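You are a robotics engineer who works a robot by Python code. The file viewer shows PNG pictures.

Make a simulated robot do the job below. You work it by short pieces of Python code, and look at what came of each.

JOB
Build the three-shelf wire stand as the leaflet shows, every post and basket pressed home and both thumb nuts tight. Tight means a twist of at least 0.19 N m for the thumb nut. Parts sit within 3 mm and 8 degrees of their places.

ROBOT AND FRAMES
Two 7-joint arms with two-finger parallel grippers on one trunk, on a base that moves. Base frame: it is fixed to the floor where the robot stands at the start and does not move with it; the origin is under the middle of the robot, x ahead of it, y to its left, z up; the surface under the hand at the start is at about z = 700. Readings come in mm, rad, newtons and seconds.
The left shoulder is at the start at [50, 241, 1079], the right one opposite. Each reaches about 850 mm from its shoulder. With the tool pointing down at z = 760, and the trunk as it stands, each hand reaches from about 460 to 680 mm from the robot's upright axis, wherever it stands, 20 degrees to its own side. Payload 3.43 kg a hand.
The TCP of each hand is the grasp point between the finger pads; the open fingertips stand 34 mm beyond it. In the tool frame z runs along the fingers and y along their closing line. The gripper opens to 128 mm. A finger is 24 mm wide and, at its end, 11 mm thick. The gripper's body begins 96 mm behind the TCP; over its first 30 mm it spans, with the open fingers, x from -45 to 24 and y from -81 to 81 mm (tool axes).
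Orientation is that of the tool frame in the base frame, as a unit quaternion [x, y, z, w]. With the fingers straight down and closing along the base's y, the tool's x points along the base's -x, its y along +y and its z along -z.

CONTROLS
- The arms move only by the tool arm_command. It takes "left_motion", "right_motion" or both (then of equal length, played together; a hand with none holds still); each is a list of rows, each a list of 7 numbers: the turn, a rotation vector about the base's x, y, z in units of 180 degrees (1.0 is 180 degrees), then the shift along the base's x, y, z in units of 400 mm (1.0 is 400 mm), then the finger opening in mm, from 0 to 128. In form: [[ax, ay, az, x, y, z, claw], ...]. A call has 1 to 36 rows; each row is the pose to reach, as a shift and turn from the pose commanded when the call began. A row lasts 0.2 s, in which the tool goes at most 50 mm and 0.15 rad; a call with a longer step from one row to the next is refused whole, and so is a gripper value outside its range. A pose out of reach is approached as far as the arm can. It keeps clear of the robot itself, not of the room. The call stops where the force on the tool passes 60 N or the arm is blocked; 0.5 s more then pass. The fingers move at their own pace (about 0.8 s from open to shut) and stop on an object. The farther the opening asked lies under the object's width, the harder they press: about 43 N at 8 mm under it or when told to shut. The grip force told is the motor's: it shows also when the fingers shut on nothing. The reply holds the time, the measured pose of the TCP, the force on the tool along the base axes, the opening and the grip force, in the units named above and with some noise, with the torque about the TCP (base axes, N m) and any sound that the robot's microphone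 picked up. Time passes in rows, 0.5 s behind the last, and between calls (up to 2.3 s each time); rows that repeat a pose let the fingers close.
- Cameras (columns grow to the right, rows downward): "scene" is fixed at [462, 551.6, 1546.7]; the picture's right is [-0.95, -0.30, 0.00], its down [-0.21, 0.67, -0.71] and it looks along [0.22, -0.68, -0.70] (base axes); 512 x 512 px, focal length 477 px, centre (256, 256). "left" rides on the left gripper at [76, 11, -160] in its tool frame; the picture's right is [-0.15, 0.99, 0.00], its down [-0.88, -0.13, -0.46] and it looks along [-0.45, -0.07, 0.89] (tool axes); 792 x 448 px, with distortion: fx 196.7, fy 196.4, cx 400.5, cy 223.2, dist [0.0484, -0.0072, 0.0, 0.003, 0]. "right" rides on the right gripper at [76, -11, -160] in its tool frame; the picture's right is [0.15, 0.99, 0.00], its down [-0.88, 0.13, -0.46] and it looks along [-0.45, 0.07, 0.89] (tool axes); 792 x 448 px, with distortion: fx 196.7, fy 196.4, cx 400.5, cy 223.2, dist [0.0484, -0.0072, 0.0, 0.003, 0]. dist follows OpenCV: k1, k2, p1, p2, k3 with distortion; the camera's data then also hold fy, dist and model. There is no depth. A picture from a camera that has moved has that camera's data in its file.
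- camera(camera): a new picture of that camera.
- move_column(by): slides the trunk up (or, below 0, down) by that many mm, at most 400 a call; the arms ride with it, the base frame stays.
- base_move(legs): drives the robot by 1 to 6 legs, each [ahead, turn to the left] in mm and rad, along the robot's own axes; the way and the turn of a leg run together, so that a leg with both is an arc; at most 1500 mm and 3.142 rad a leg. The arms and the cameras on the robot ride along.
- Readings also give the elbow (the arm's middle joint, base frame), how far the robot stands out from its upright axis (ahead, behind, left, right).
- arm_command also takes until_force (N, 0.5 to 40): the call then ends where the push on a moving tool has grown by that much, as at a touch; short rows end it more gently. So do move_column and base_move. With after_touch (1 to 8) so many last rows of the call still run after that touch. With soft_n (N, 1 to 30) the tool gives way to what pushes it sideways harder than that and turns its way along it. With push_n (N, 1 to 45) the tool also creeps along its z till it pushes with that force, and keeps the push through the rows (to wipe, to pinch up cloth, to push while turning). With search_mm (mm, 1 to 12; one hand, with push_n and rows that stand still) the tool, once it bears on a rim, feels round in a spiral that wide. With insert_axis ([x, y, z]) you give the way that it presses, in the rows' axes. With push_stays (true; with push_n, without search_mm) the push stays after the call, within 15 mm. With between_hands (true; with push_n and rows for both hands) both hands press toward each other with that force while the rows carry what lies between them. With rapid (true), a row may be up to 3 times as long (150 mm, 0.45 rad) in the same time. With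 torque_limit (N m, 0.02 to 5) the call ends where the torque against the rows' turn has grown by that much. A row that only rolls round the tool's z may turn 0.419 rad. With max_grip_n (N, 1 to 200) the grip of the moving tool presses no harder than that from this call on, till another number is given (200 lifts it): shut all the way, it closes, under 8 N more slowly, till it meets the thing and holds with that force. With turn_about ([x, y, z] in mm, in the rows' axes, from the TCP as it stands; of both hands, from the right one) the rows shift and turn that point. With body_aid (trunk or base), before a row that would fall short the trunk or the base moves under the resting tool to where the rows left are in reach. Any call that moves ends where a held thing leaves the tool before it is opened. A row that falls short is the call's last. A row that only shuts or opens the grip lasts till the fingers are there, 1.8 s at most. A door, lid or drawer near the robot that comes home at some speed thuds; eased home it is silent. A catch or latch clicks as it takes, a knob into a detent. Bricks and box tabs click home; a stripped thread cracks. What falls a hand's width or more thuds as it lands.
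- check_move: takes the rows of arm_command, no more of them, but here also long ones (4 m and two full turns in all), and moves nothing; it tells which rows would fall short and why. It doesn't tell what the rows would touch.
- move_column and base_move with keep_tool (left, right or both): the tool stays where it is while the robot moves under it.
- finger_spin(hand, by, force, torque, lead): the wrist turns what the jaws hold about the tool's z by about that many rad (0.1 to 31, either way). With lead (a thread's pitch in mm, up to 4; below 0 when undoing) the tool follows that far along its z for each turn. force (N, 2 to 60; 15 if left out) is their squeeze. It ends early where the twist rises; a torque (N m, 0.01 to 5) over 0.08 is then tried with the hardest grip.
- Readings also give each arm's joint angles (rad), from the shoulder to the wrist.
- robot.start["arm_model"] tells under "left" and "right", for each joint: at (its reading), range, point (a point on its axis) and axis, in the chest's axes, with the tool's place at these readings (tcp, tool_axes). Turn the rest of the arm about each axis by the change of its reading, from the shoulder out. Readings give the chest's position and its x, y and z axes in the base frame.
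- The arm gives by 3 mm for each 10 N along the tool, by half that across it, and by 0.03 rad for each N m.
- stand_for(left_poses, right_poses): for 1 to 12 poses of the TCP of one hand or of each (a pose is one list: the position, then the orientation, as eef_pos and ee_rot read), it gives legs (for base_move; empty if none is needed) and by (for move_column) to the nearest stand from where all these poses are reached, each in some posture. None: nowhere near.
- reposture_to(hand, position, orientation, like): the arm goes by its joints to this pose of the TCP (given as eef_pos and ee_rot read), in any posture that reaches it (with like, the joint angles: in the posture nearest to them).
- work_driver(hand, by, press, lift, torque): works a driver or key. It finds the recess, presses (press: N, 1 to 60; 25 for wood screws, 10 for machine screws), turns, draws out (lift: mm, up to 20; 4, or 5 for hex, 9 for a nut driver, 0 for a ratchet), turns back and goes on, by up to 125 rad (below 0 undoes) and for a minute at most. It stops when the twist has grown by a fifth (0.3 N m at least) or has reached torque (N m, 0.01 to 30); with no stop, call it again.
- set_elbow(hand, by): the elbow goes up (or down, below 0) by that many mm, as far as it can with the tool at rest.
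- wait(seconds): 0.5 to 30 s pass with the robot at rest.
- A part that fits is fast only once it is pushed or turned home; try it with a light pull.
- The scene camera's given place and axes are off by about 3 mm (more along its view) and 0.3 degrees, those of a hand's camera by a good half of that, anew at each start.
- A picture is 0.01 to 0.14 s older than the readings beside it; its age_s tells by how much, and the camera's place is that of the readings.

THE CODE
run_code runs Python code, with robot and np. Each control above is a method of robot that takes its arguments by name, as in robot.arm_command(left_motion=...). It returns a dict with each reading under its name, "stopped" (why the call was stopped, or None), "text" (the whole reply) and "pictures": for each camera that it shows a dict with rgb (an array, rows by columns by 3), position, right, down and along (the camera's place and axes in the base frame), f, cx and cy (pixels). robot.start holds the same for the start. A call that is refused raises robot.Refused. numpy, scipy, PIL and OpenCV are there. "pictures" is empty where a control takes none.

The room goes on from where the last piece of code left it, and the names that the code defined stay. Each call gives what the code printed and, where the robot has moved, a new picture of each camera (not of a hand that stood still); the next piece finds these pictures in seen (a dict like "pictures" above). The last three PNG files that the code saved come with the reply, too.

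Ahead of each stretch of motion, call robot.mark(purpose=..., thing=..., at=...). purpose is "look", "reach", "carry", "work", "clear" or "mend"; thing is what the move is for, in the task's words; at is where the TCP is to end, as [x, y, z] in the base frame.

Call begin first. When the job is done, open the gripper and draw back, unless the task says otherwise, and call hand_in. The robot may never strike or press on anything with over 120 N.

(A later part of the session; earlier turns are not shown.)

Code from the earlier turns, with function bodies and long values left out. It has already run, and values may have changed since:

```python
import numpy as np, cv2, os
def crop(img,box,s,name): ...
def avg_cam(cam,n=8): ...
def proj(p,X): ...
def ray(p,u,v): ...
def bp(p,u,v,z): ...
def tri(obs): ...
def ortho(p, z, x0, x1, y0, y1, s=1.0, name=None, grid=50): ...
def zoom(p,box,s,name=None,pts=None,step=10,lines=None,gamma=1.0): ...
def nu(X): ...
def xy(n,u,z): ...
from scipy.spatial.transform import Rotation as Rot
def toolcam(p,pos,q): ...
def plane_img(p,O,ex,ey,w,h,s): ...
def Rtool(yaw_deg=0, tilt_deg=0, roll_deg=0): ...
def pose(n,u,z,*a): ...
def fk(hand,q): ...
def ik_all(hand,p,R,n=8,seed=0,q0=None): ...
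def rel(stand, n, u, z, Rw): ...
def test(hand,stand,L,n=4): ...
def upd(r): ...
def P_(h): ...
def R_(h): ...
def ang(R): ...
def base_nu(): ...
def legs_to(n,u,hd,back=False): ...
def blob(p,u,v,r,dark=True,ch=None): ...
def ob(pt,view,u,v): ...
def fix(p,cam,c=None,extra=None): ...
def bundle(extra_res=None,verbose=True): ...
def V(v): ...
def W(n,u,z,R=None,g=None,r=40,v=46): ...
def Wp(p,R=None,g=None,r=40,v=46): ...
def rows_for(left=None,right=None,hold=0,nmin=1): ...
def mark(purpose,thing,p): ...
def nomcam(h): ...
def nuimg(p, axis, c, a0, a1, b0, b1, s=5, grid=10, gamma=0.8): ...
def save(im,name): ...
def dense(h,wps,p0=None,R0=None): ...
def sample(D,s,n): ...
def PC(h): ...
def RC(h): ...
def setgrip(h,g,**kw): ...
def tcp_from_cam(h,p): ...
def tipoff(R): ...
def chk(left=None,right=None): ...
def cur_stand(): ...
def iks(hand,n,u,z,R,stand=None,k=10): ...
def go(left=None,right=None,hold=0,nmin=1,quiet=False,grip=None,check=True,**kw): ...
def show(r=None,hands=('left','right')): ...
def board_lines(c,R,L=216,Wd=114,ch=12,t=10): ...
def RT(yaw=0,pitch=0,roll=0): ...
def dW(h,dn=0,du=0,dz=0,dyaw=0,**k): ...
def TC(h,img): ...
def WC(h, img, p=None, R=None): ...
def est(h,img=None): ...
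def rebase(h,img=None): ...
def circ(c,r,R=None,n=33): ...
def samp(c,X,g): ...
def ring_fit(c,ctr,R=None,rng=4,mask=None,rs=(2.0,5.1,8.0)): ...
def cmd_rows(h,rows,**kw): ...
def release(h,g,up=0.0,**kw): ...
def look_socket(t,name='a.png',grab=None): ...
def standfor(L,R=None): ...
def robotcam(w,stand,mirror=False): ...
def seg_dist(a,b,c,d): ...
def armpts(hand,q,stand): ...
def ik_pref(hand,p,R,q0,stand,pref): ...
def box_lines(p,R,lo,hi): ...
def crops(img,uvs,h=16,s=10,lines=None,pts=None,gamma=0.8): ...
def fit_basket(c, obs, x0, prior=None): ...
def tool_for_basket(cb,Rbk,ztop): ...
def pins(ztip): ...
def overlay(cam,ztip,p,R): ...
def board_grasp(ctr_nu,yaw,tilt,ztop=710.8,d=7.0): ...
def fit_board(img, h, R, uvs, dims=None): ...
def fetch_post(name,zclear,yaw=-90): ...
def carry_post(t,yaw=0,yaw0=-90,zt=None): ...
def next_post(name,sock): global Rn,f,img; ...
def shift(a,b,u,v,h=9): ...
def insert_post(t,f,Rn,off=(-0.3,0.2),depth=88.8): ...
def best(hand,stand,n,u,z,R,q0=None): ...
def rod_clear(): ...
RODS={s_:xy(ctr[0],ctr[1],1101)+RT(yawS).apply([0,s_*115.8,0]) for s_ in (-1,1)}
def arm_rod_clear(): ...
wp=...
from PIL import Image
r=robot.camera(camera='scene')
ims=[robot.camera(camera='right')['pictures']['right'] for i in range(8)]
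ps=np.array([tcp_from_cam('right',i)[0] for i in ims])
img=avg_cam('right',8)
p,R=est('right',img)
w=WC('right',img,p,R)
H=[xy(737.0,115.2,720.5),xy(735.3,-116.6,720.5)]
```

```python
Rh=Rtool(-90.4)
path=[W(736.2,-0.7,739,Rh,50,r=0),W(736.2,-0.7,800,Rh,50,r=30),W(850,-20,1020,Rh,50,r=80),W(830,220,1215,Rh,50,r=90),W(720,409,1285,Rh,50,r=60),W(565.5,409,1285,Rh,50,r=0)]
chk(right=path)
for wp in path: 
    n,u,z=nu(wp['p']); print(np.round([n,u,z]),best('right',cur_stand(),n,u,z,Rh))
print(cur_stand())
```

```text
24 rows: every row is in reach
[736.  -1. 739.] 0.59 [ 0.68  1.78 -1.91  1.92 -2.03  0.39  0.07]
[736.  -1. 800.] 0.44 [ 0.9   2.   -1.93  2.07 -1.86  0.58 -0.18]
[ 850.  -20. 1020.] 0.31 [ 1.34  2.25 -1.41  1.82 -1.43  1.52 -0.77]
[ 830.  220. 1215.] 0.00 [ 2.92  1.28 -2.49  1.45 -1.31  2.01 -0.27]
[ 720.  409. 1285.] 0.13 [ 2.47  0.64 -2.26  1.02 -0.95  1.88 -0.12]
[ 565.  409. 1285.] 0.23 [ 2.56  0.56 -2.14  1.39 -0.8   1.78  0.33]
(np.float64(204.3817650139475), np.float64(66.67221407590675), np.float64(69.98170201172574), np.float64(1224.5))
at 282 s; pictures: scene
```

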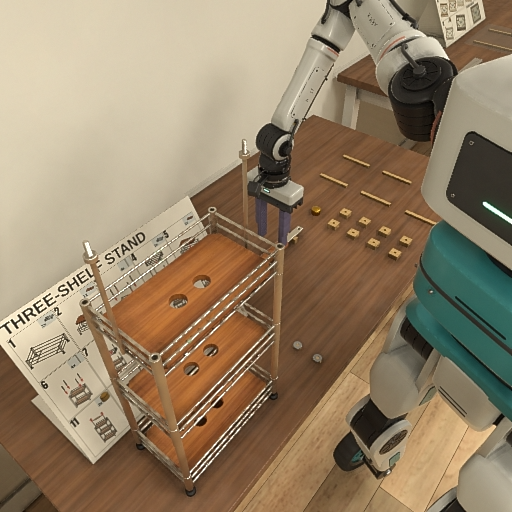

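```python
mark('reach','handle',xy(736.2,-0.7,739))
r=go(right=[dW('right',736.2-735.7,-0.7+1.9,739-794.1,0.0,g=44,r=0)],grip={'right':0})
img=avg_cam('right',6); c=TC('right',img)
p,R=est('right',img); print(nu(p),ang(R))
save(zoom(img,(340,20,480,290),4,gamma=0.8),'b.png')
```

```text
right nu [737.2  -1.3 739.5] ang [-90.6   -0.29  -0.22] F [-0.3 -0.4 -0.6] T [0.02 0.02 0.05] w 25.7 gf 42.9 
    q [ 1.04  1.83 -2.19  1.92 -1.97  0.47 -0.06] elbow [ 712. -132. 1248.] t 283.8 chest z 1224.5
[736.   -1.  739.6] [-90.7  -0.2  -0.2]
at 284 s; pictures: scene, right, b.png
```

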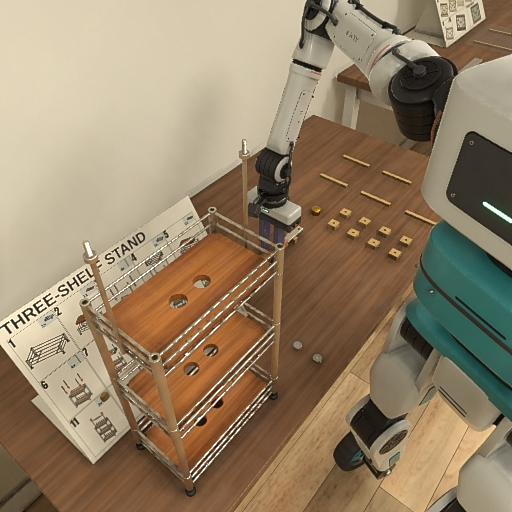

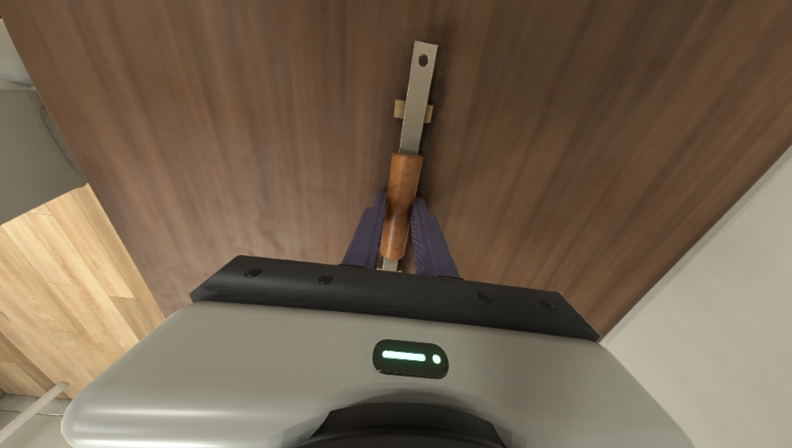

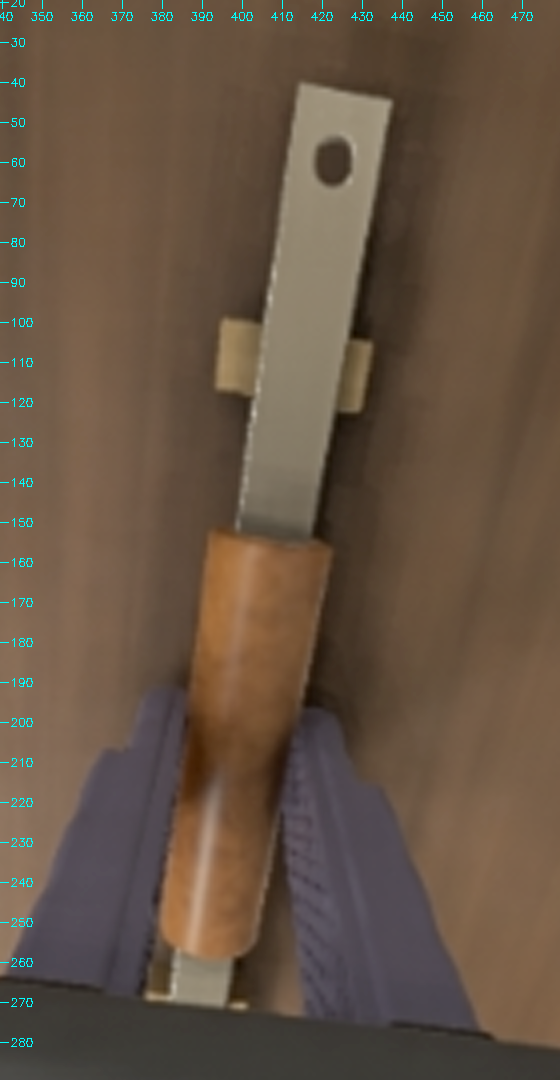

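```python
uv,cc=blob(img,423,59.6,8); print(uv)
hT=bp(c,*uv,19.1); print('hole tool',hT, 'dia',[np.ptp(np.array([bp(c,a,b,19.1) for a,b in cc]),axis=0)])
w=WC('right',img,p,R); print(nu(bp(w,*uv,720.5)))
# triangulate with the hover view
path=[W(736.2,-0.7,800,Rh,0,r=30),W(850,-20,1020,Rh,0,r=80),W(830,220,1215,Rh,0,r=90),W(720,409,1285,Rh,0,r=60),W(565.5,409,1285,Rh,0,r=0)]
chk(right=path)
IMG_H0=img
```

```text
[422.8  60.1]
hole tool [116.    0.7  19.1] dia [array([6.5, 6.7, 0. ])]
[738.1 115.1 720.5]
23 rows: every row is in reach
at 284 s; pictures: scene
```

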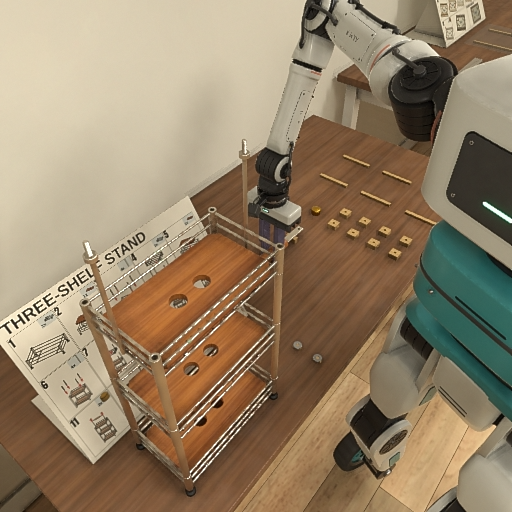

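```python
Rh2=Rtool(-90.35+0.35)   # hole line is turned 0.35 deg in the tool
mark('carry','handle',xy(565.5,408.8,1243))
path=[W(736.2,-0.7,800,Rh,0,r=30),W(850,-20,1020,Rh,0,r=80),W(830,220,1215,Rh,0,r=90),W(710,409,1285,Rh2,0,r=70),W(565.5,408.8,1272,Rh2,0,r=0)]
r=go(right=path)
print(arm_rod_clear())
img=avg_cam('right',8); c=TC('right',img); p,R=est('right',img); print(nu(p),ang(R))
save(zoom(img,(390,30,460,110),10,gamma=0.8),'b.png')
sc=fix(avg_cam('scene',8),'scene'); save(crops(sc,[(87,240),(244,140)],h=22,s=12),'a.png')
```

```text
right nu [ 568.3  407.4 1272.1] ang [-89.94  -0.06  -0.09] F [ 0.1 -0.8 -1.8] T [ 0.02 -0.   -0.01] w 25.7 gf 43.0 
    q [-0.58  2.56  0.98  1.44 -0.81  1.74  0.33] elbow [ 650.  122. 1443.] t 288.8 chest z 1226.6
[242, 293]
[ 567.   407.8 1272.1] [-89.9  -0.   -0. ]
at 289 s; pictures: scene, right, b.png, a.png
```

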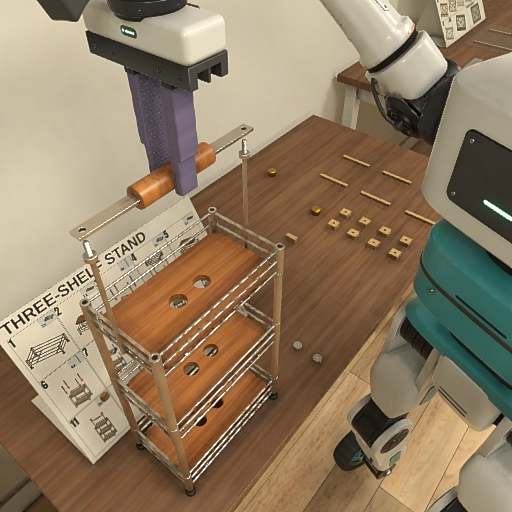

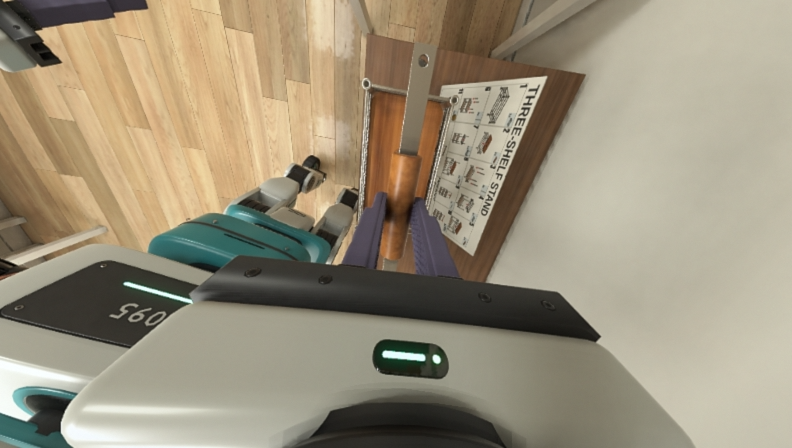

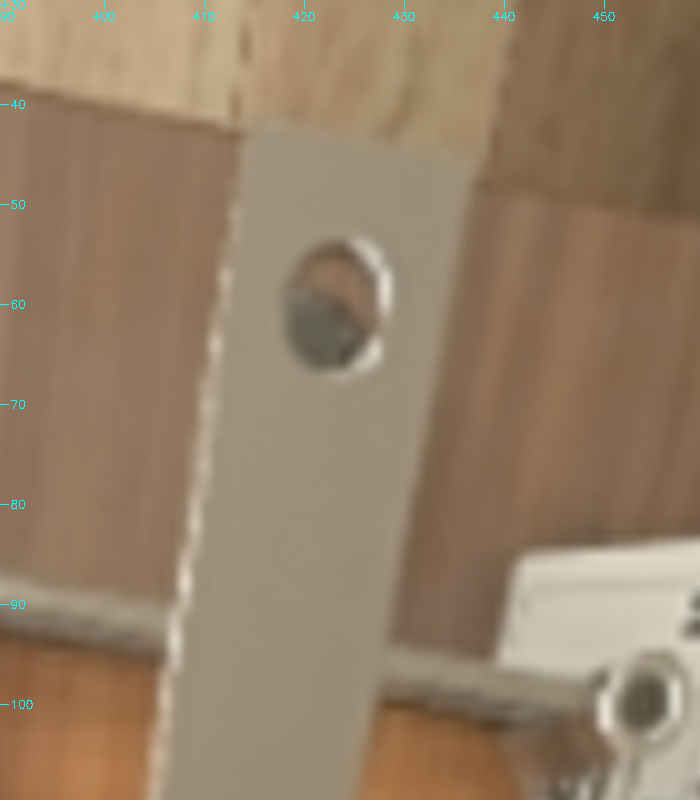

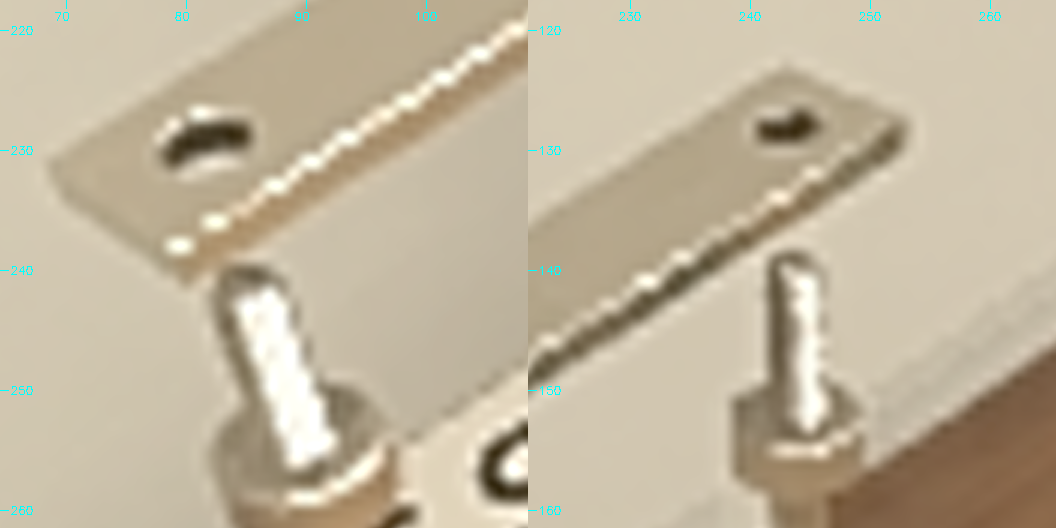

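```python
sc=fix(avg_cam('scene',16),'scene'); img=avg_cam('right',12); c=TC('right',img); w=WC('right',img,p,R)
uv,cc=blob(IMG_H0,423,59.6,8)
L=[];pts=[]
for s_ in (-1,1):
    b=RODS[s_].copy(); print('rod',nu(b))
    for z,rr in ((1222,7),(1240,3),(1222,3)):
        L.append(proj(sc,circ([b[0],b[1],z],rr)))
hs=[p+R.apply([116,0.7,19.1]),p+R.apply([-115.8,-0.7,19.1])]
for h_ in hs: L.append(proj(sc,circ(h_,3.4))); print('hole',nu(h_))
bar=[p+R.apply([a,b+a*0.006,z]) for z in (19.1,) for a,b in ((125,8),(125,-8),(-125,-8),(-125,8),(125,8))]
L.append(proj(sc,bar))
a1=crops(sc,[(85,242),(244,141)],h=22,s=14,lines=L); a2=crops(sc,[(85,242),(244,141)],h=22,s=14)
save(np.vstack([a1,a2]),'a.png')
b=RODS[1]
L2=[proj(w,circ([b[0],b[1],1240],3)),proj(w,circ([b[0],b[1],1222],7)),proj(c,circ([116,0.7,19.1],3.4)),proj(c,circ([116,0.7,22.1],3.4))]
save(np.hstack([zoom(img,(408,46,438,80),20,lines=L2,gamma=0.8),zoom(img,(408,46,438,80),20,gamma=0.8)]),'b.png')
```

```text
rod [ 565.2  293.  1101. ]
rod [ 566.6  524.6 1101. ]
hole [ 567.5  523.8 1253.1]
hole [ 566.5  292.  1253. ]
at 289 s; pictures: a.png, b.png
```

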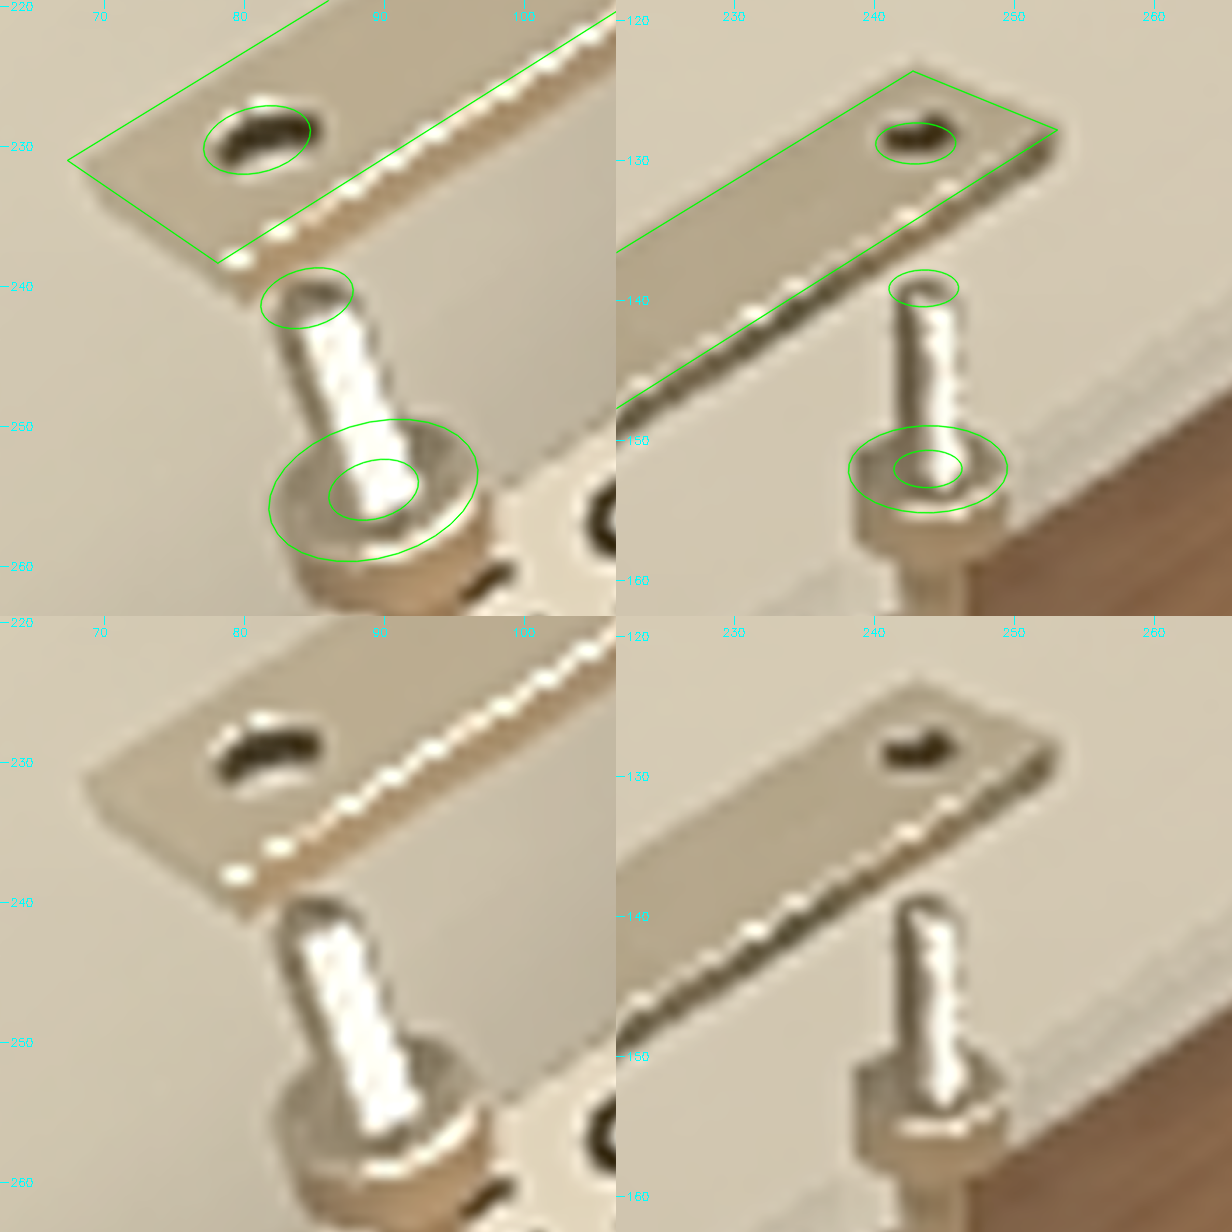

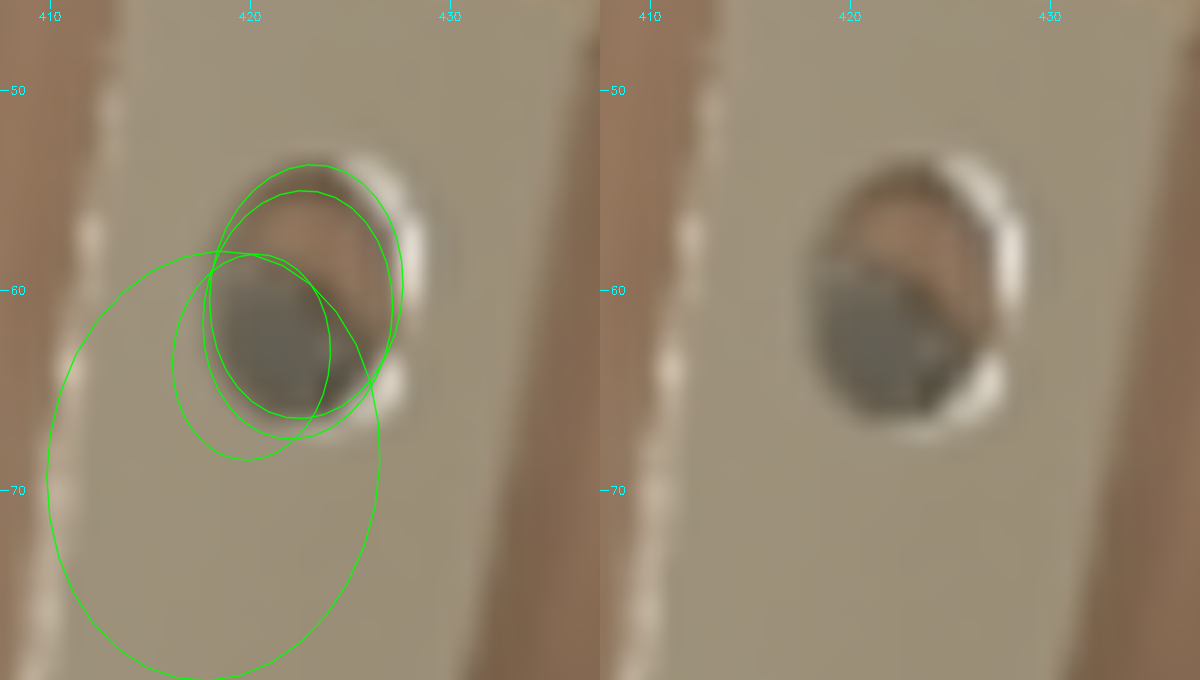

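```python
r=go(right=[dW('right',-1.1,0.9,-5,0,r=2,v=4),dW('right',-1.1,0.9,-30,0,r=0,v=4)],until_force=4)
img=avg_cam('right',8); c=TC('right',img); p,R=est('right',img); print(nu(p),ang(R))
save(zoom(img,(390,30,460,110),10,gamma=0.8),'b.png')
sc=fix(avg_cam('scene',8),'scene'); save(crops(sc,[(87,245),(244,145)],h=22,s=12),'a.png')
```

```text
STOPPED: stopped in row 7 (right hand): the force on the tool changed by as much as was asked; the commanded pose now lies on the row's line, as far along as the tool got
  > stopped in row 7 (right hand): the force on the tool changed by as much as was asked; the commanded pose now lies on the row's line, as far along as the tool got
right nu [ 565.3  410.  1256.6] ang [-89.87  -0.76   0.11] F [-0.6 -0.4 -2.2] T [ 0.01 -0.01  0.  ] w 25.7 gf 42.8 
    q [-0.58  2.55  0.97  1.49 -0.82  1.68  0.34] elbow [ 651.  122. 1440.] t 290.8 chest z 1226.5
[ 564.7  409.8 1257.2] [-89.9  -0.8   0.1]
at 291 s; pictures: scene, right, b.png, a.png
```

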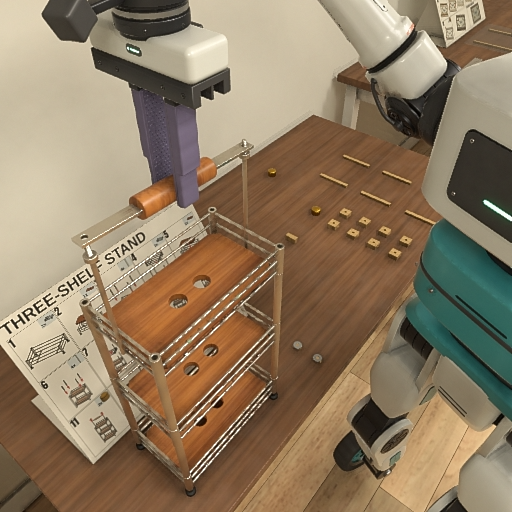

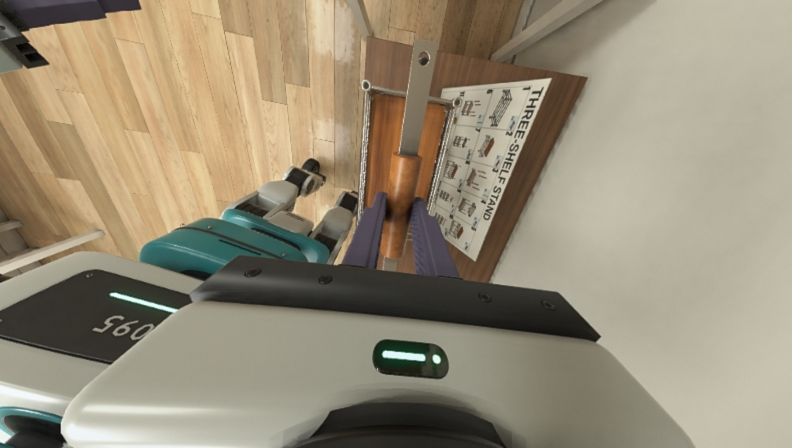

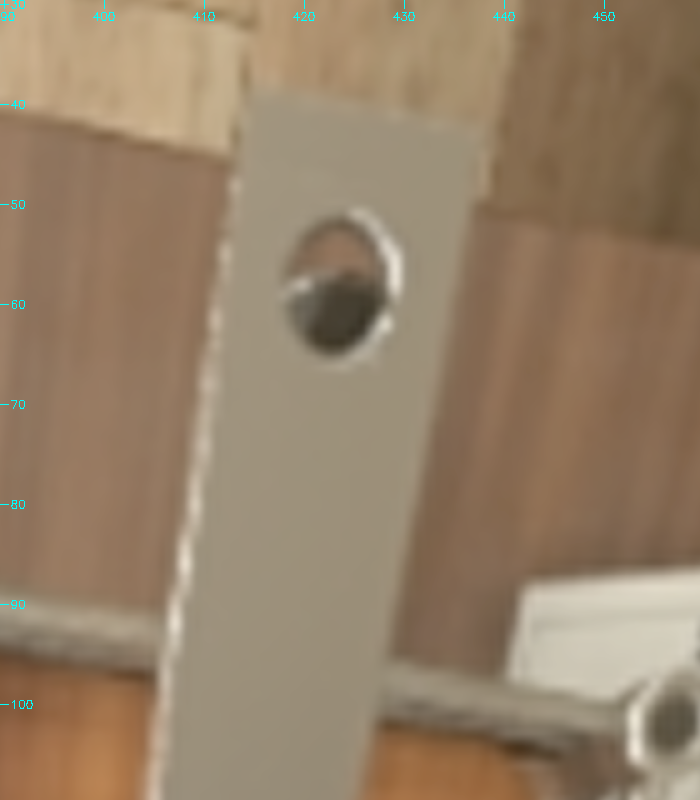

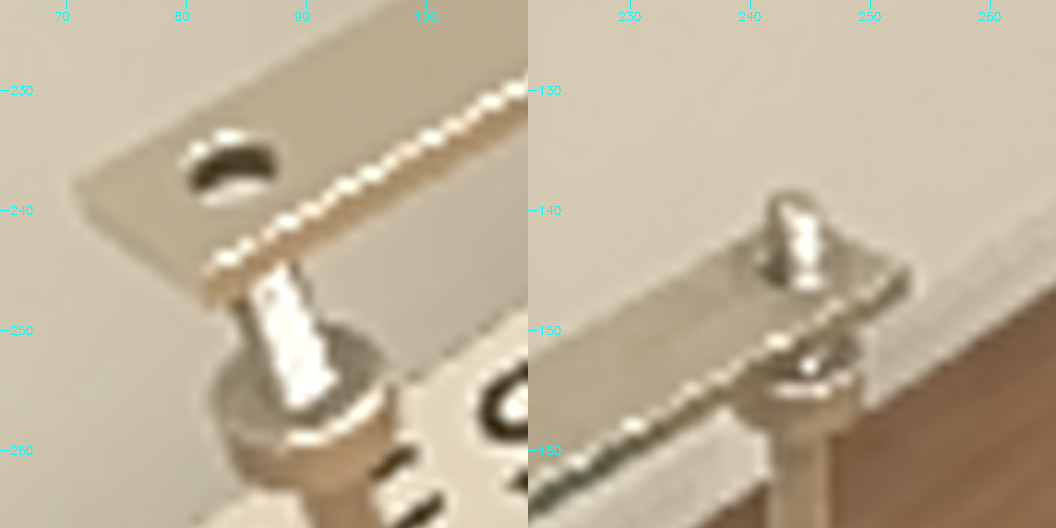

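```python
sc=fix(avg_cam('scene',16),'scene'); img=avg_cam('right',12); c=TC('right',img); w=WC('right',img,p,R)
# left hole top centre: scene px and hand px
X,res=tri([(sc,83.9-0.6,236.5),(w,423.4,58.1)]); print('left hole',nu(X),res)
for z in (1242,1243,1244): print(z,nu(bp(w,423.4,58.1,z)),nu(bp(sc,83.9-0.6,236.5,z)))
print('stud top',nu(bp(w,423.7,60.8,1240)), 'tool',R.inv().apply(X-p))
b=RODS[1]
L2=[proj(w,circ([b[0],b[1],1240],2.7)),proj(w,circ([b[0],b[1],1222],7)),proj(w,circ(X,3.5)),proj(w,circ(X-[0,0,3],3.5))]
save(np.hstack([zoom(img,(408,44,438,78),20,lines=L2,gamma=0.8),zoom(img,(408,44,438,78),20,gamma=0.7)]),'b.png')
L=[]
for s_ in (-1,1):
    b=RODS[s_]
    for z,rr in ((1222,7),(1240,2.7)): L.append(proj(sc,circ([b[0],b[1],z],rr)))
L.append(proj(sc,circ(X,3.5))); b=RODS[-1]; L.append(proj(sc,circ([b[0],b[1],1232],3.5)))
save(np.vstack([crops(sc,[(85,245),(244,145)],h=18,s=16,lines=L),crops(sc,[(85,245),(244,145)],h=18,s=16)]),'a.png')
```

```text
left hole [ 564.8  525.3 1246.9] [array([-0.2,  0. ]), array([-0.2,  0.2])]
1242 [ 565.2  526.6 1242. ] [ 570.2  522.6 1242. ]
1243 [ 565.2  526.4 1243. ] [ 569.1  523.1 1243. ]
1244 [ 565.1  526.1 1244. ] [ 567.9  523.6 1244. ]
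stud top [ 565.9  525.7 1240. ] tool [115.3   0.4  11.8]
at 291 s; pictures: b.png, a.png
```

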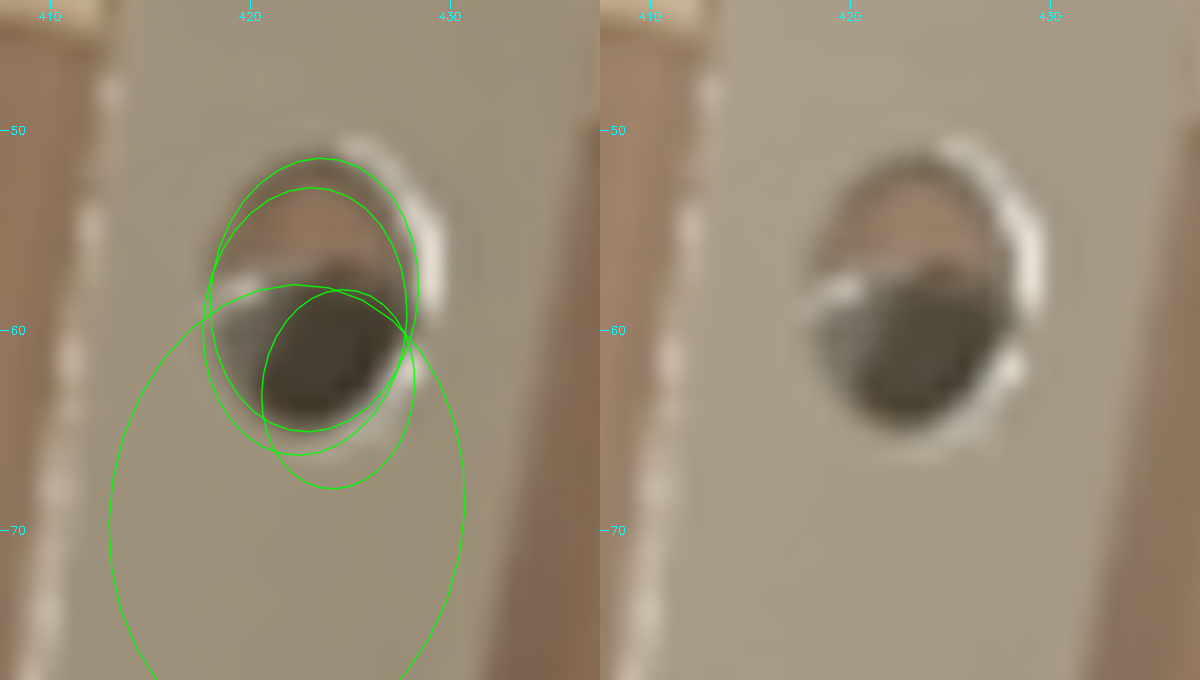

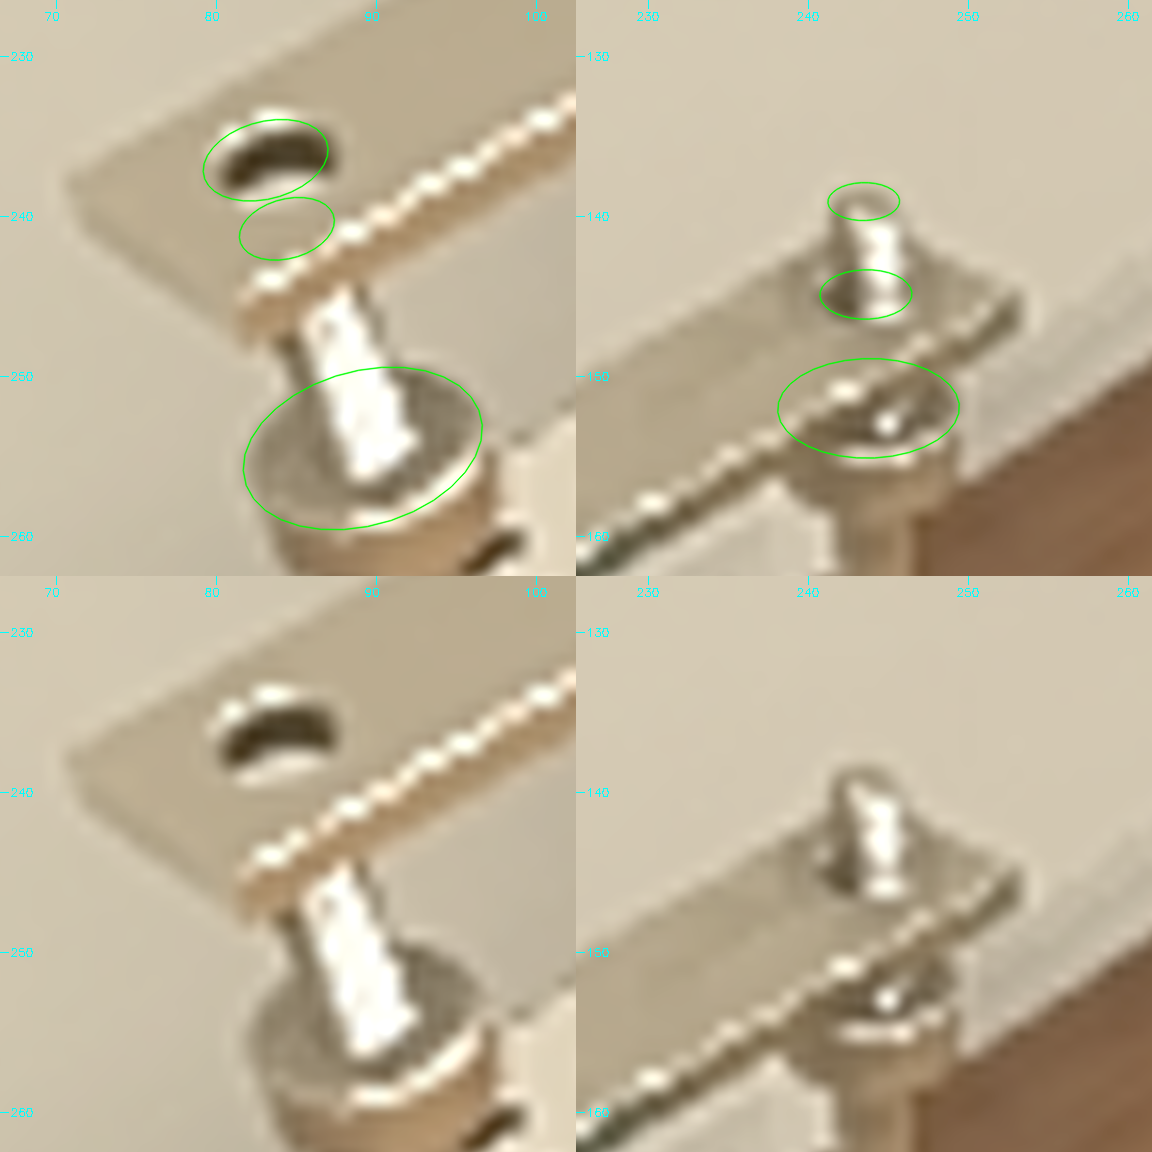

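```python
rebase('right',img)
def about(h,c,dn=0,du=0,dz=0,dyaw=0,dpitch=0,**k):
    # dpitch>0: left (+u) end goes down, turning about n
    dR=Rot.from_euler('z',np.radians(dyaw))*Rot.from_rotvec(-np.radians(dpitch)*xy(1,0,0))
    return Wp(c+dR.apply(PC(h)-c)+xy(dn,du,dz),dR*RC(h),**k)
cR=xy(565.4,293,1231)
wp=about('right',cR,0,-0.4,0,-0.5,0.5,r=0); print(nu(wp['p']-PC('right')),ang(wp['R']))
r=go(right=[wp],nmin=2)
img=avg_cam('right',12); c=TC('right',img); p,R=est('right',img); print(nu(p),ang(R)); w=WC('right',img,p,R)
sc=fix(avg_cam('scene',12),'scene')
b=RODS[1]
L2=[proj(w,circ([b[0],b[1],1240],2.7)),proj(w,circ([b[0],b[1],1222],7))]
save(np.hstack([zoom(img,(408,44,438,78),20,lines=L2,gamma=0.8),zoom(img,(408,44,438,78),20,gamma=0.7)]),'b.png')
save(crops(sc,[(85,245),(244,145)],h=18,s=16),'a.png')
```

```text
[ 1.  -0.2 -1. ] [-90.4  -0.3   0.1]
right nu [ 567.1  408.5 1257.4] ang [-90.44  -0.16  -0.03] F [ 0.5  0.2 -1.8] T [0.02 0.02 0.  ] w 25.7 gf 43.0 
    q [-0.59  2.55  0.96  1.48 -0.81  1.7   0.35] elbow [ 649.  123. 1441.] t 291.3 chest z 1226.5
[ 566.4  409.1 1257.5] [-90.5  -0.1   0. ]
at 291 s; pictures: scene, b.png, a.png
```

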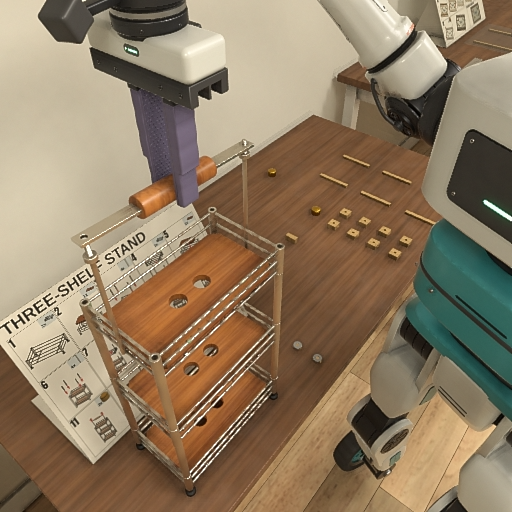

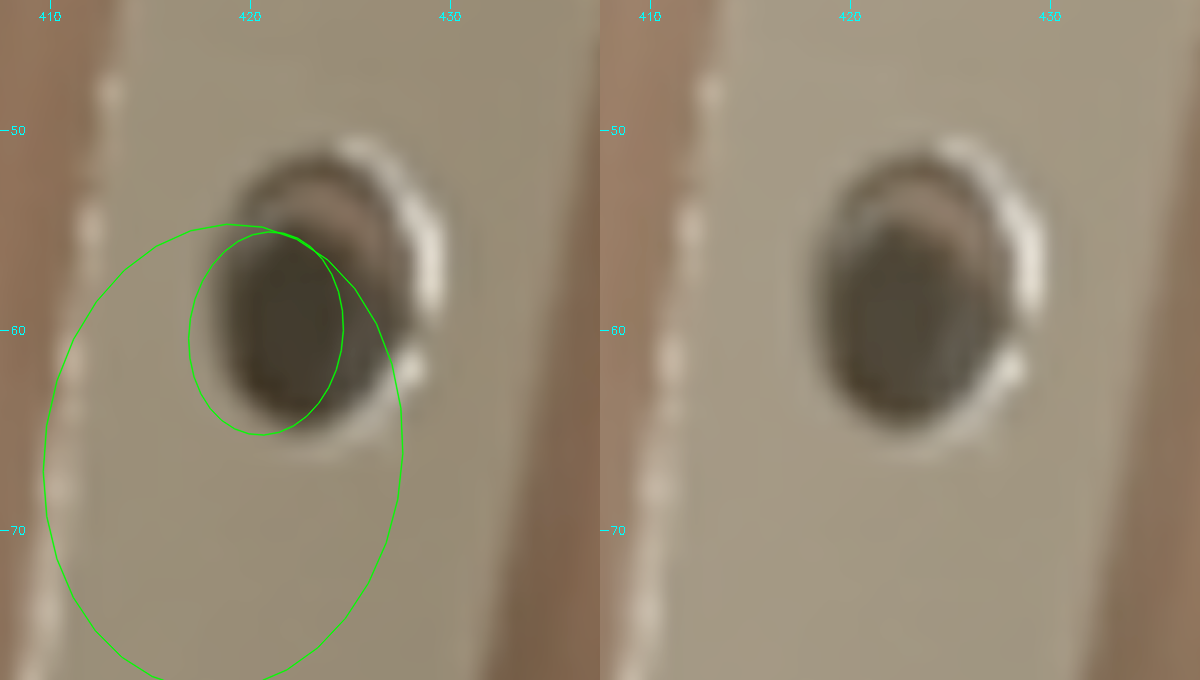

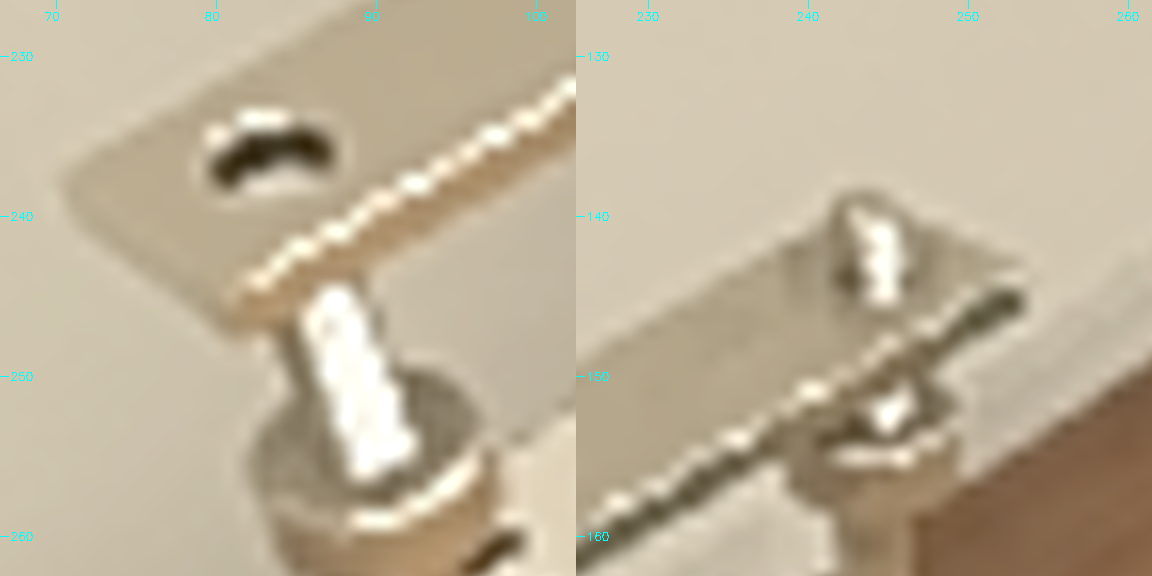

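```python
w1=about('right',cR,-0.35,0,0,0,3.3,r=1,v=3); w2=about('right',cR,-0.35,0,-10,0,3.3,r=0,v=3)
print(nu(w1['p']-PC('right')))
r=go(right=[w1,w2],until_force=3)
img=avg_cam('right',8); c=TC('right',img); p,R=est('right',img); print(nu(p),ang(R)); w=WC('right',img,p,R)
sc=fix(avg_cam('scene',12),'scene')
save(zoom(img,(400,36,446,90),14,gamma=0.8),'b.png')
save(crops(sc,[(87,248),(244,148)],h=18,s=16),'a.png')
```

```text
[-0.4  1.3 -6.8]
STOPPED: stopped in row 8 (right hand): the force on the tool changed by as much as was asked; the commanded pose now lies on the row's line, as far along as the tool got
  > stopped in row 8 (right hand): the force on the tool changed by as much as was asked; the commanded pose now lies on the row's line, as far along as the tool got
right nu [ 567.4  409.4 1245. ] ang [-90.45   2.77   0.19] F [-0.3 -0.2  0.9] T [-0.02  0.03  0.02] w 25.7 gf 42.7 
    q [-0.66  2.55  1.02  1.47 -0.85  1.74  0.37] elbow [ 654.  137. 1433.] t 293.5 chest z 1227.1
[ 566.4  409.9 1244.8] [-90.4   2.8   0.2]
at 293 s; pictures: scene, right, b.png, a.png
```

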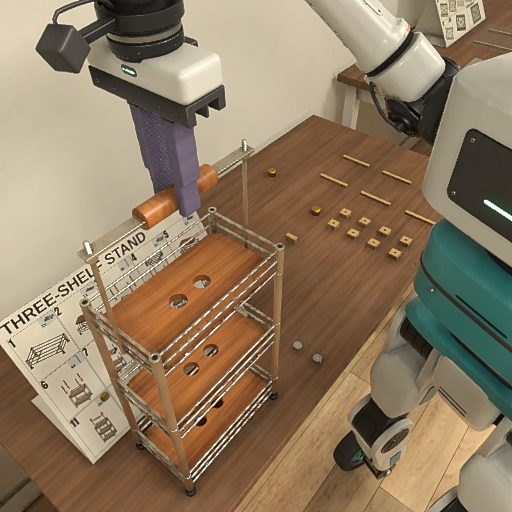

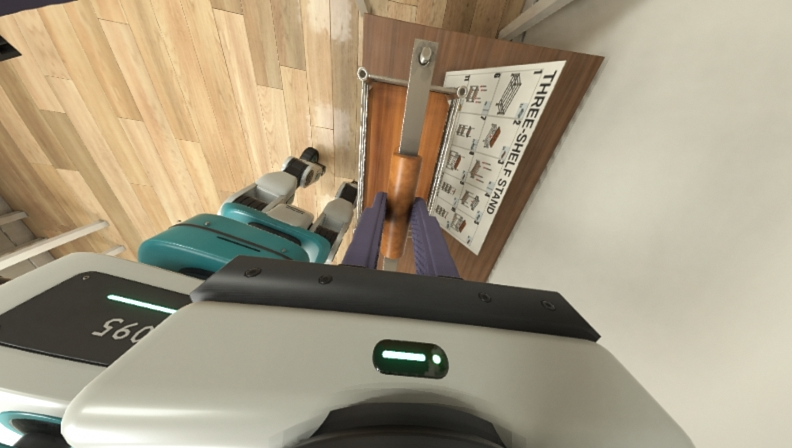

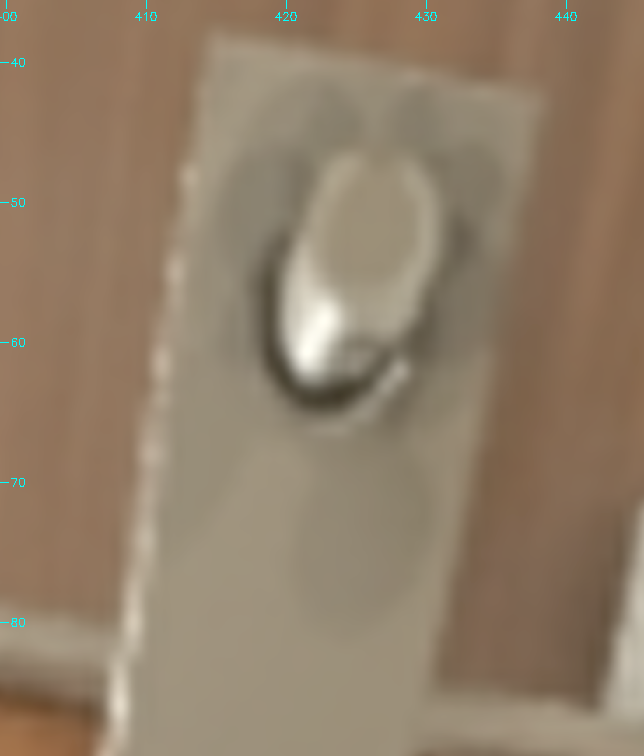

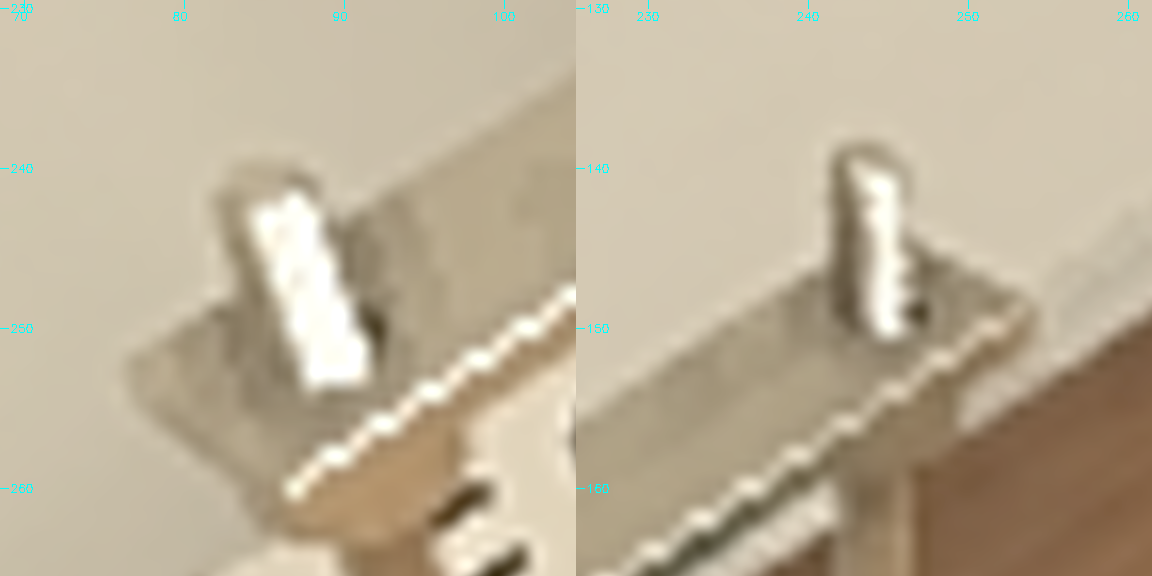

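```python
for name,(n,u,z) in dict(w1=(481.8,174.5,740),w2=(531.8,174.1,740),sR=(565.3,293,1275),sL=(566.4,524.8,1275)).items():
    for yaw in (-180,-135,-90,-45,0,45,90,135):
        print(name,yaw,best('right',cur_stand(),n,u,z,Rtool(yaw)))
```

```text
w1 -180 0.23 [ 0.52  1.05 -1.56  2.28 -2.59  1.28  2.61]
w1 -135 0.23 [ 0.91  1.01 -2.    2.28 -2.56  1.17  2.01]
w1 -90 0.23 [ 0.91  1.01 -2.    2.28 -2.56  1.17  1.23]
w1 -45 0.23 [ 0.91  1.01 -2.    2.28 -2.56  1.17  0.44]
w1 0 0.23 [ 0.91  1.01 -2.    2.28 -2.57  1.17 -0.34]
w1 45 0.23 [ 0.91  1.01 -2.    2.28 -2.57  1.17 -1.13]
w1 90 0.23 [ 0.91  1.01 -2.    2.28 -2.57  1.17 -1.91]
w1 135 0.23 [ 1.    0.98 -2.1   2.28  0.58 -1.14  0.5 ]
w2 -180 0.27 [ 0.64  1.19 -1.64  2.24 -2.5   1.13  2.51]
w2 -135 0.27 [ 0.88  1.17 -1.91  2.24 -2.49  1.07  1.81]
w2 -90 0.27 [ 0.88  1.17 -1.91  2.24 -2.49  1.07  1.03]
w2 -45 0.27 [ 0.88  1.17 -1.91  2.24 -2.5   1.07  0.24]
w2 0 0.27 [ 0.88  1.17 -1.91  2.24 -2.5   1.07 -0.54]
w2 45 0.27 [ 0.88  1.17 -1.91  2.24 -2.5   1.07 -1.33]
w2 90 0.27 [ 0.88  1.17 -1.91  2.24 -2.5   1.07 -2.11]
w2 135 0.27 [ 0.89  1.17 -1.92  2.24  0.65 -1.07  0.24]
sR -180 0.14 [ 2.7   0.9  -2.03  1.83 -0.81  1.86  2.11]
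sR -135 0.14 [ 2.7   0.9  -2.03  1.83 -0.81  1.86  1.32]
sR -90 0.14 [ 2.7   0.9  -2.03  1.83 -0.81  1.86  0.54]
sR -45 0.14 [ 2.7   0.9  -2.03  1.83 -0.81  1.86 -0.25]
sR 0 0.14 [ 2.7   0.9  -2.03  1.83 -0.81  1.86 -1.03]
sR 45 0.14 [ 2.7   0.9  -2.03  1.83 -0.81  1.86 -1.82]
sR 90 0.14 [ 2.69  0.9  -2.01  1.83 -0.81  1.87 -2.6 ]
sR 135 0.22 [-0.25  2.32  0.86  1.83 -0.72  1.76  2.78]
sL -180 0.17 [ 2.28  0.22 -2.13  0.76 -0.85  1.84  1.66]
sL -135 0.19 [ 2.3   0.21 -2.2   0.76 -0.78  1.82  0.86]
sL -90 0.15 [ 2.26  0.23 -2.08  0.76 -0.89  1.86  0.11]
sL -45 0.15 [ 2.26  0.23 -2.08  0.76 -0.89  1.86 -0.68]
sL 0 0.15 [ 2.26  0.23 -2.08  0.76 -0.88  1.85 -1.47]
sL 45 0.14 [ 2.25  0.24 -2.03  0.76 -0.92  1.87 -2.24]
sL 90 0.00 [ 2.2   0.26 -1.9   0.76 -1.04  1.91 -3.  ]
sL 135 0.19 [ 2.3   0.21 -2.2   0.76 -0.78  1.82  2.43]
at 293 s; pictures: none, as the robot has not moved
```

```python
def chk2(wps,h='right',p0=None):
    # raw long rows through the given waypoints (dense resample to 36)
    D,s=dense(h,wps); X=sample(D,s,36)
    r=robot.check_move(**{h+'_motion':X.tolist()}); return r['text'], X
def rowpos(X,i): return nu(PC('right')+400*X[i-1,3:6]).round()
R90=Rtool(-90.4); R00=Rtool(0); R45=Rtool(-45)
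up=[dW('right',0,0,48,0,g=40,r=20)]
for name,mid in dict(
  A=[W(720,400,1290,R90,36,r=70),W(830,220,1215,R90,36,r=90),W(800,60,980,R45,36,r=90),W(600,130,830,R00,36,r=60)],
  B=[W(720,380,1290,R90,36,r=70),W(780,220,1200,R90,36,r=90),W(720,130,980,R45,36,r=90),W(600,150,830,R00,36,r=60)],
  C=[W(750,400,1290,R90,36,r=70),W(900,200,1130,R90,36,r=90),W(860,60,900,R45,36,r=90),W(600,130,810,R00,36,r=60)],
  ).items():
    t,X=chk2(up+mid+[W(531.8,174,790,R00,36,r=0)]); print(name,t)
```

```text
A every row is in reach
B every row is in reach
C every row is in reach
at 293 s; pictures: scene
```

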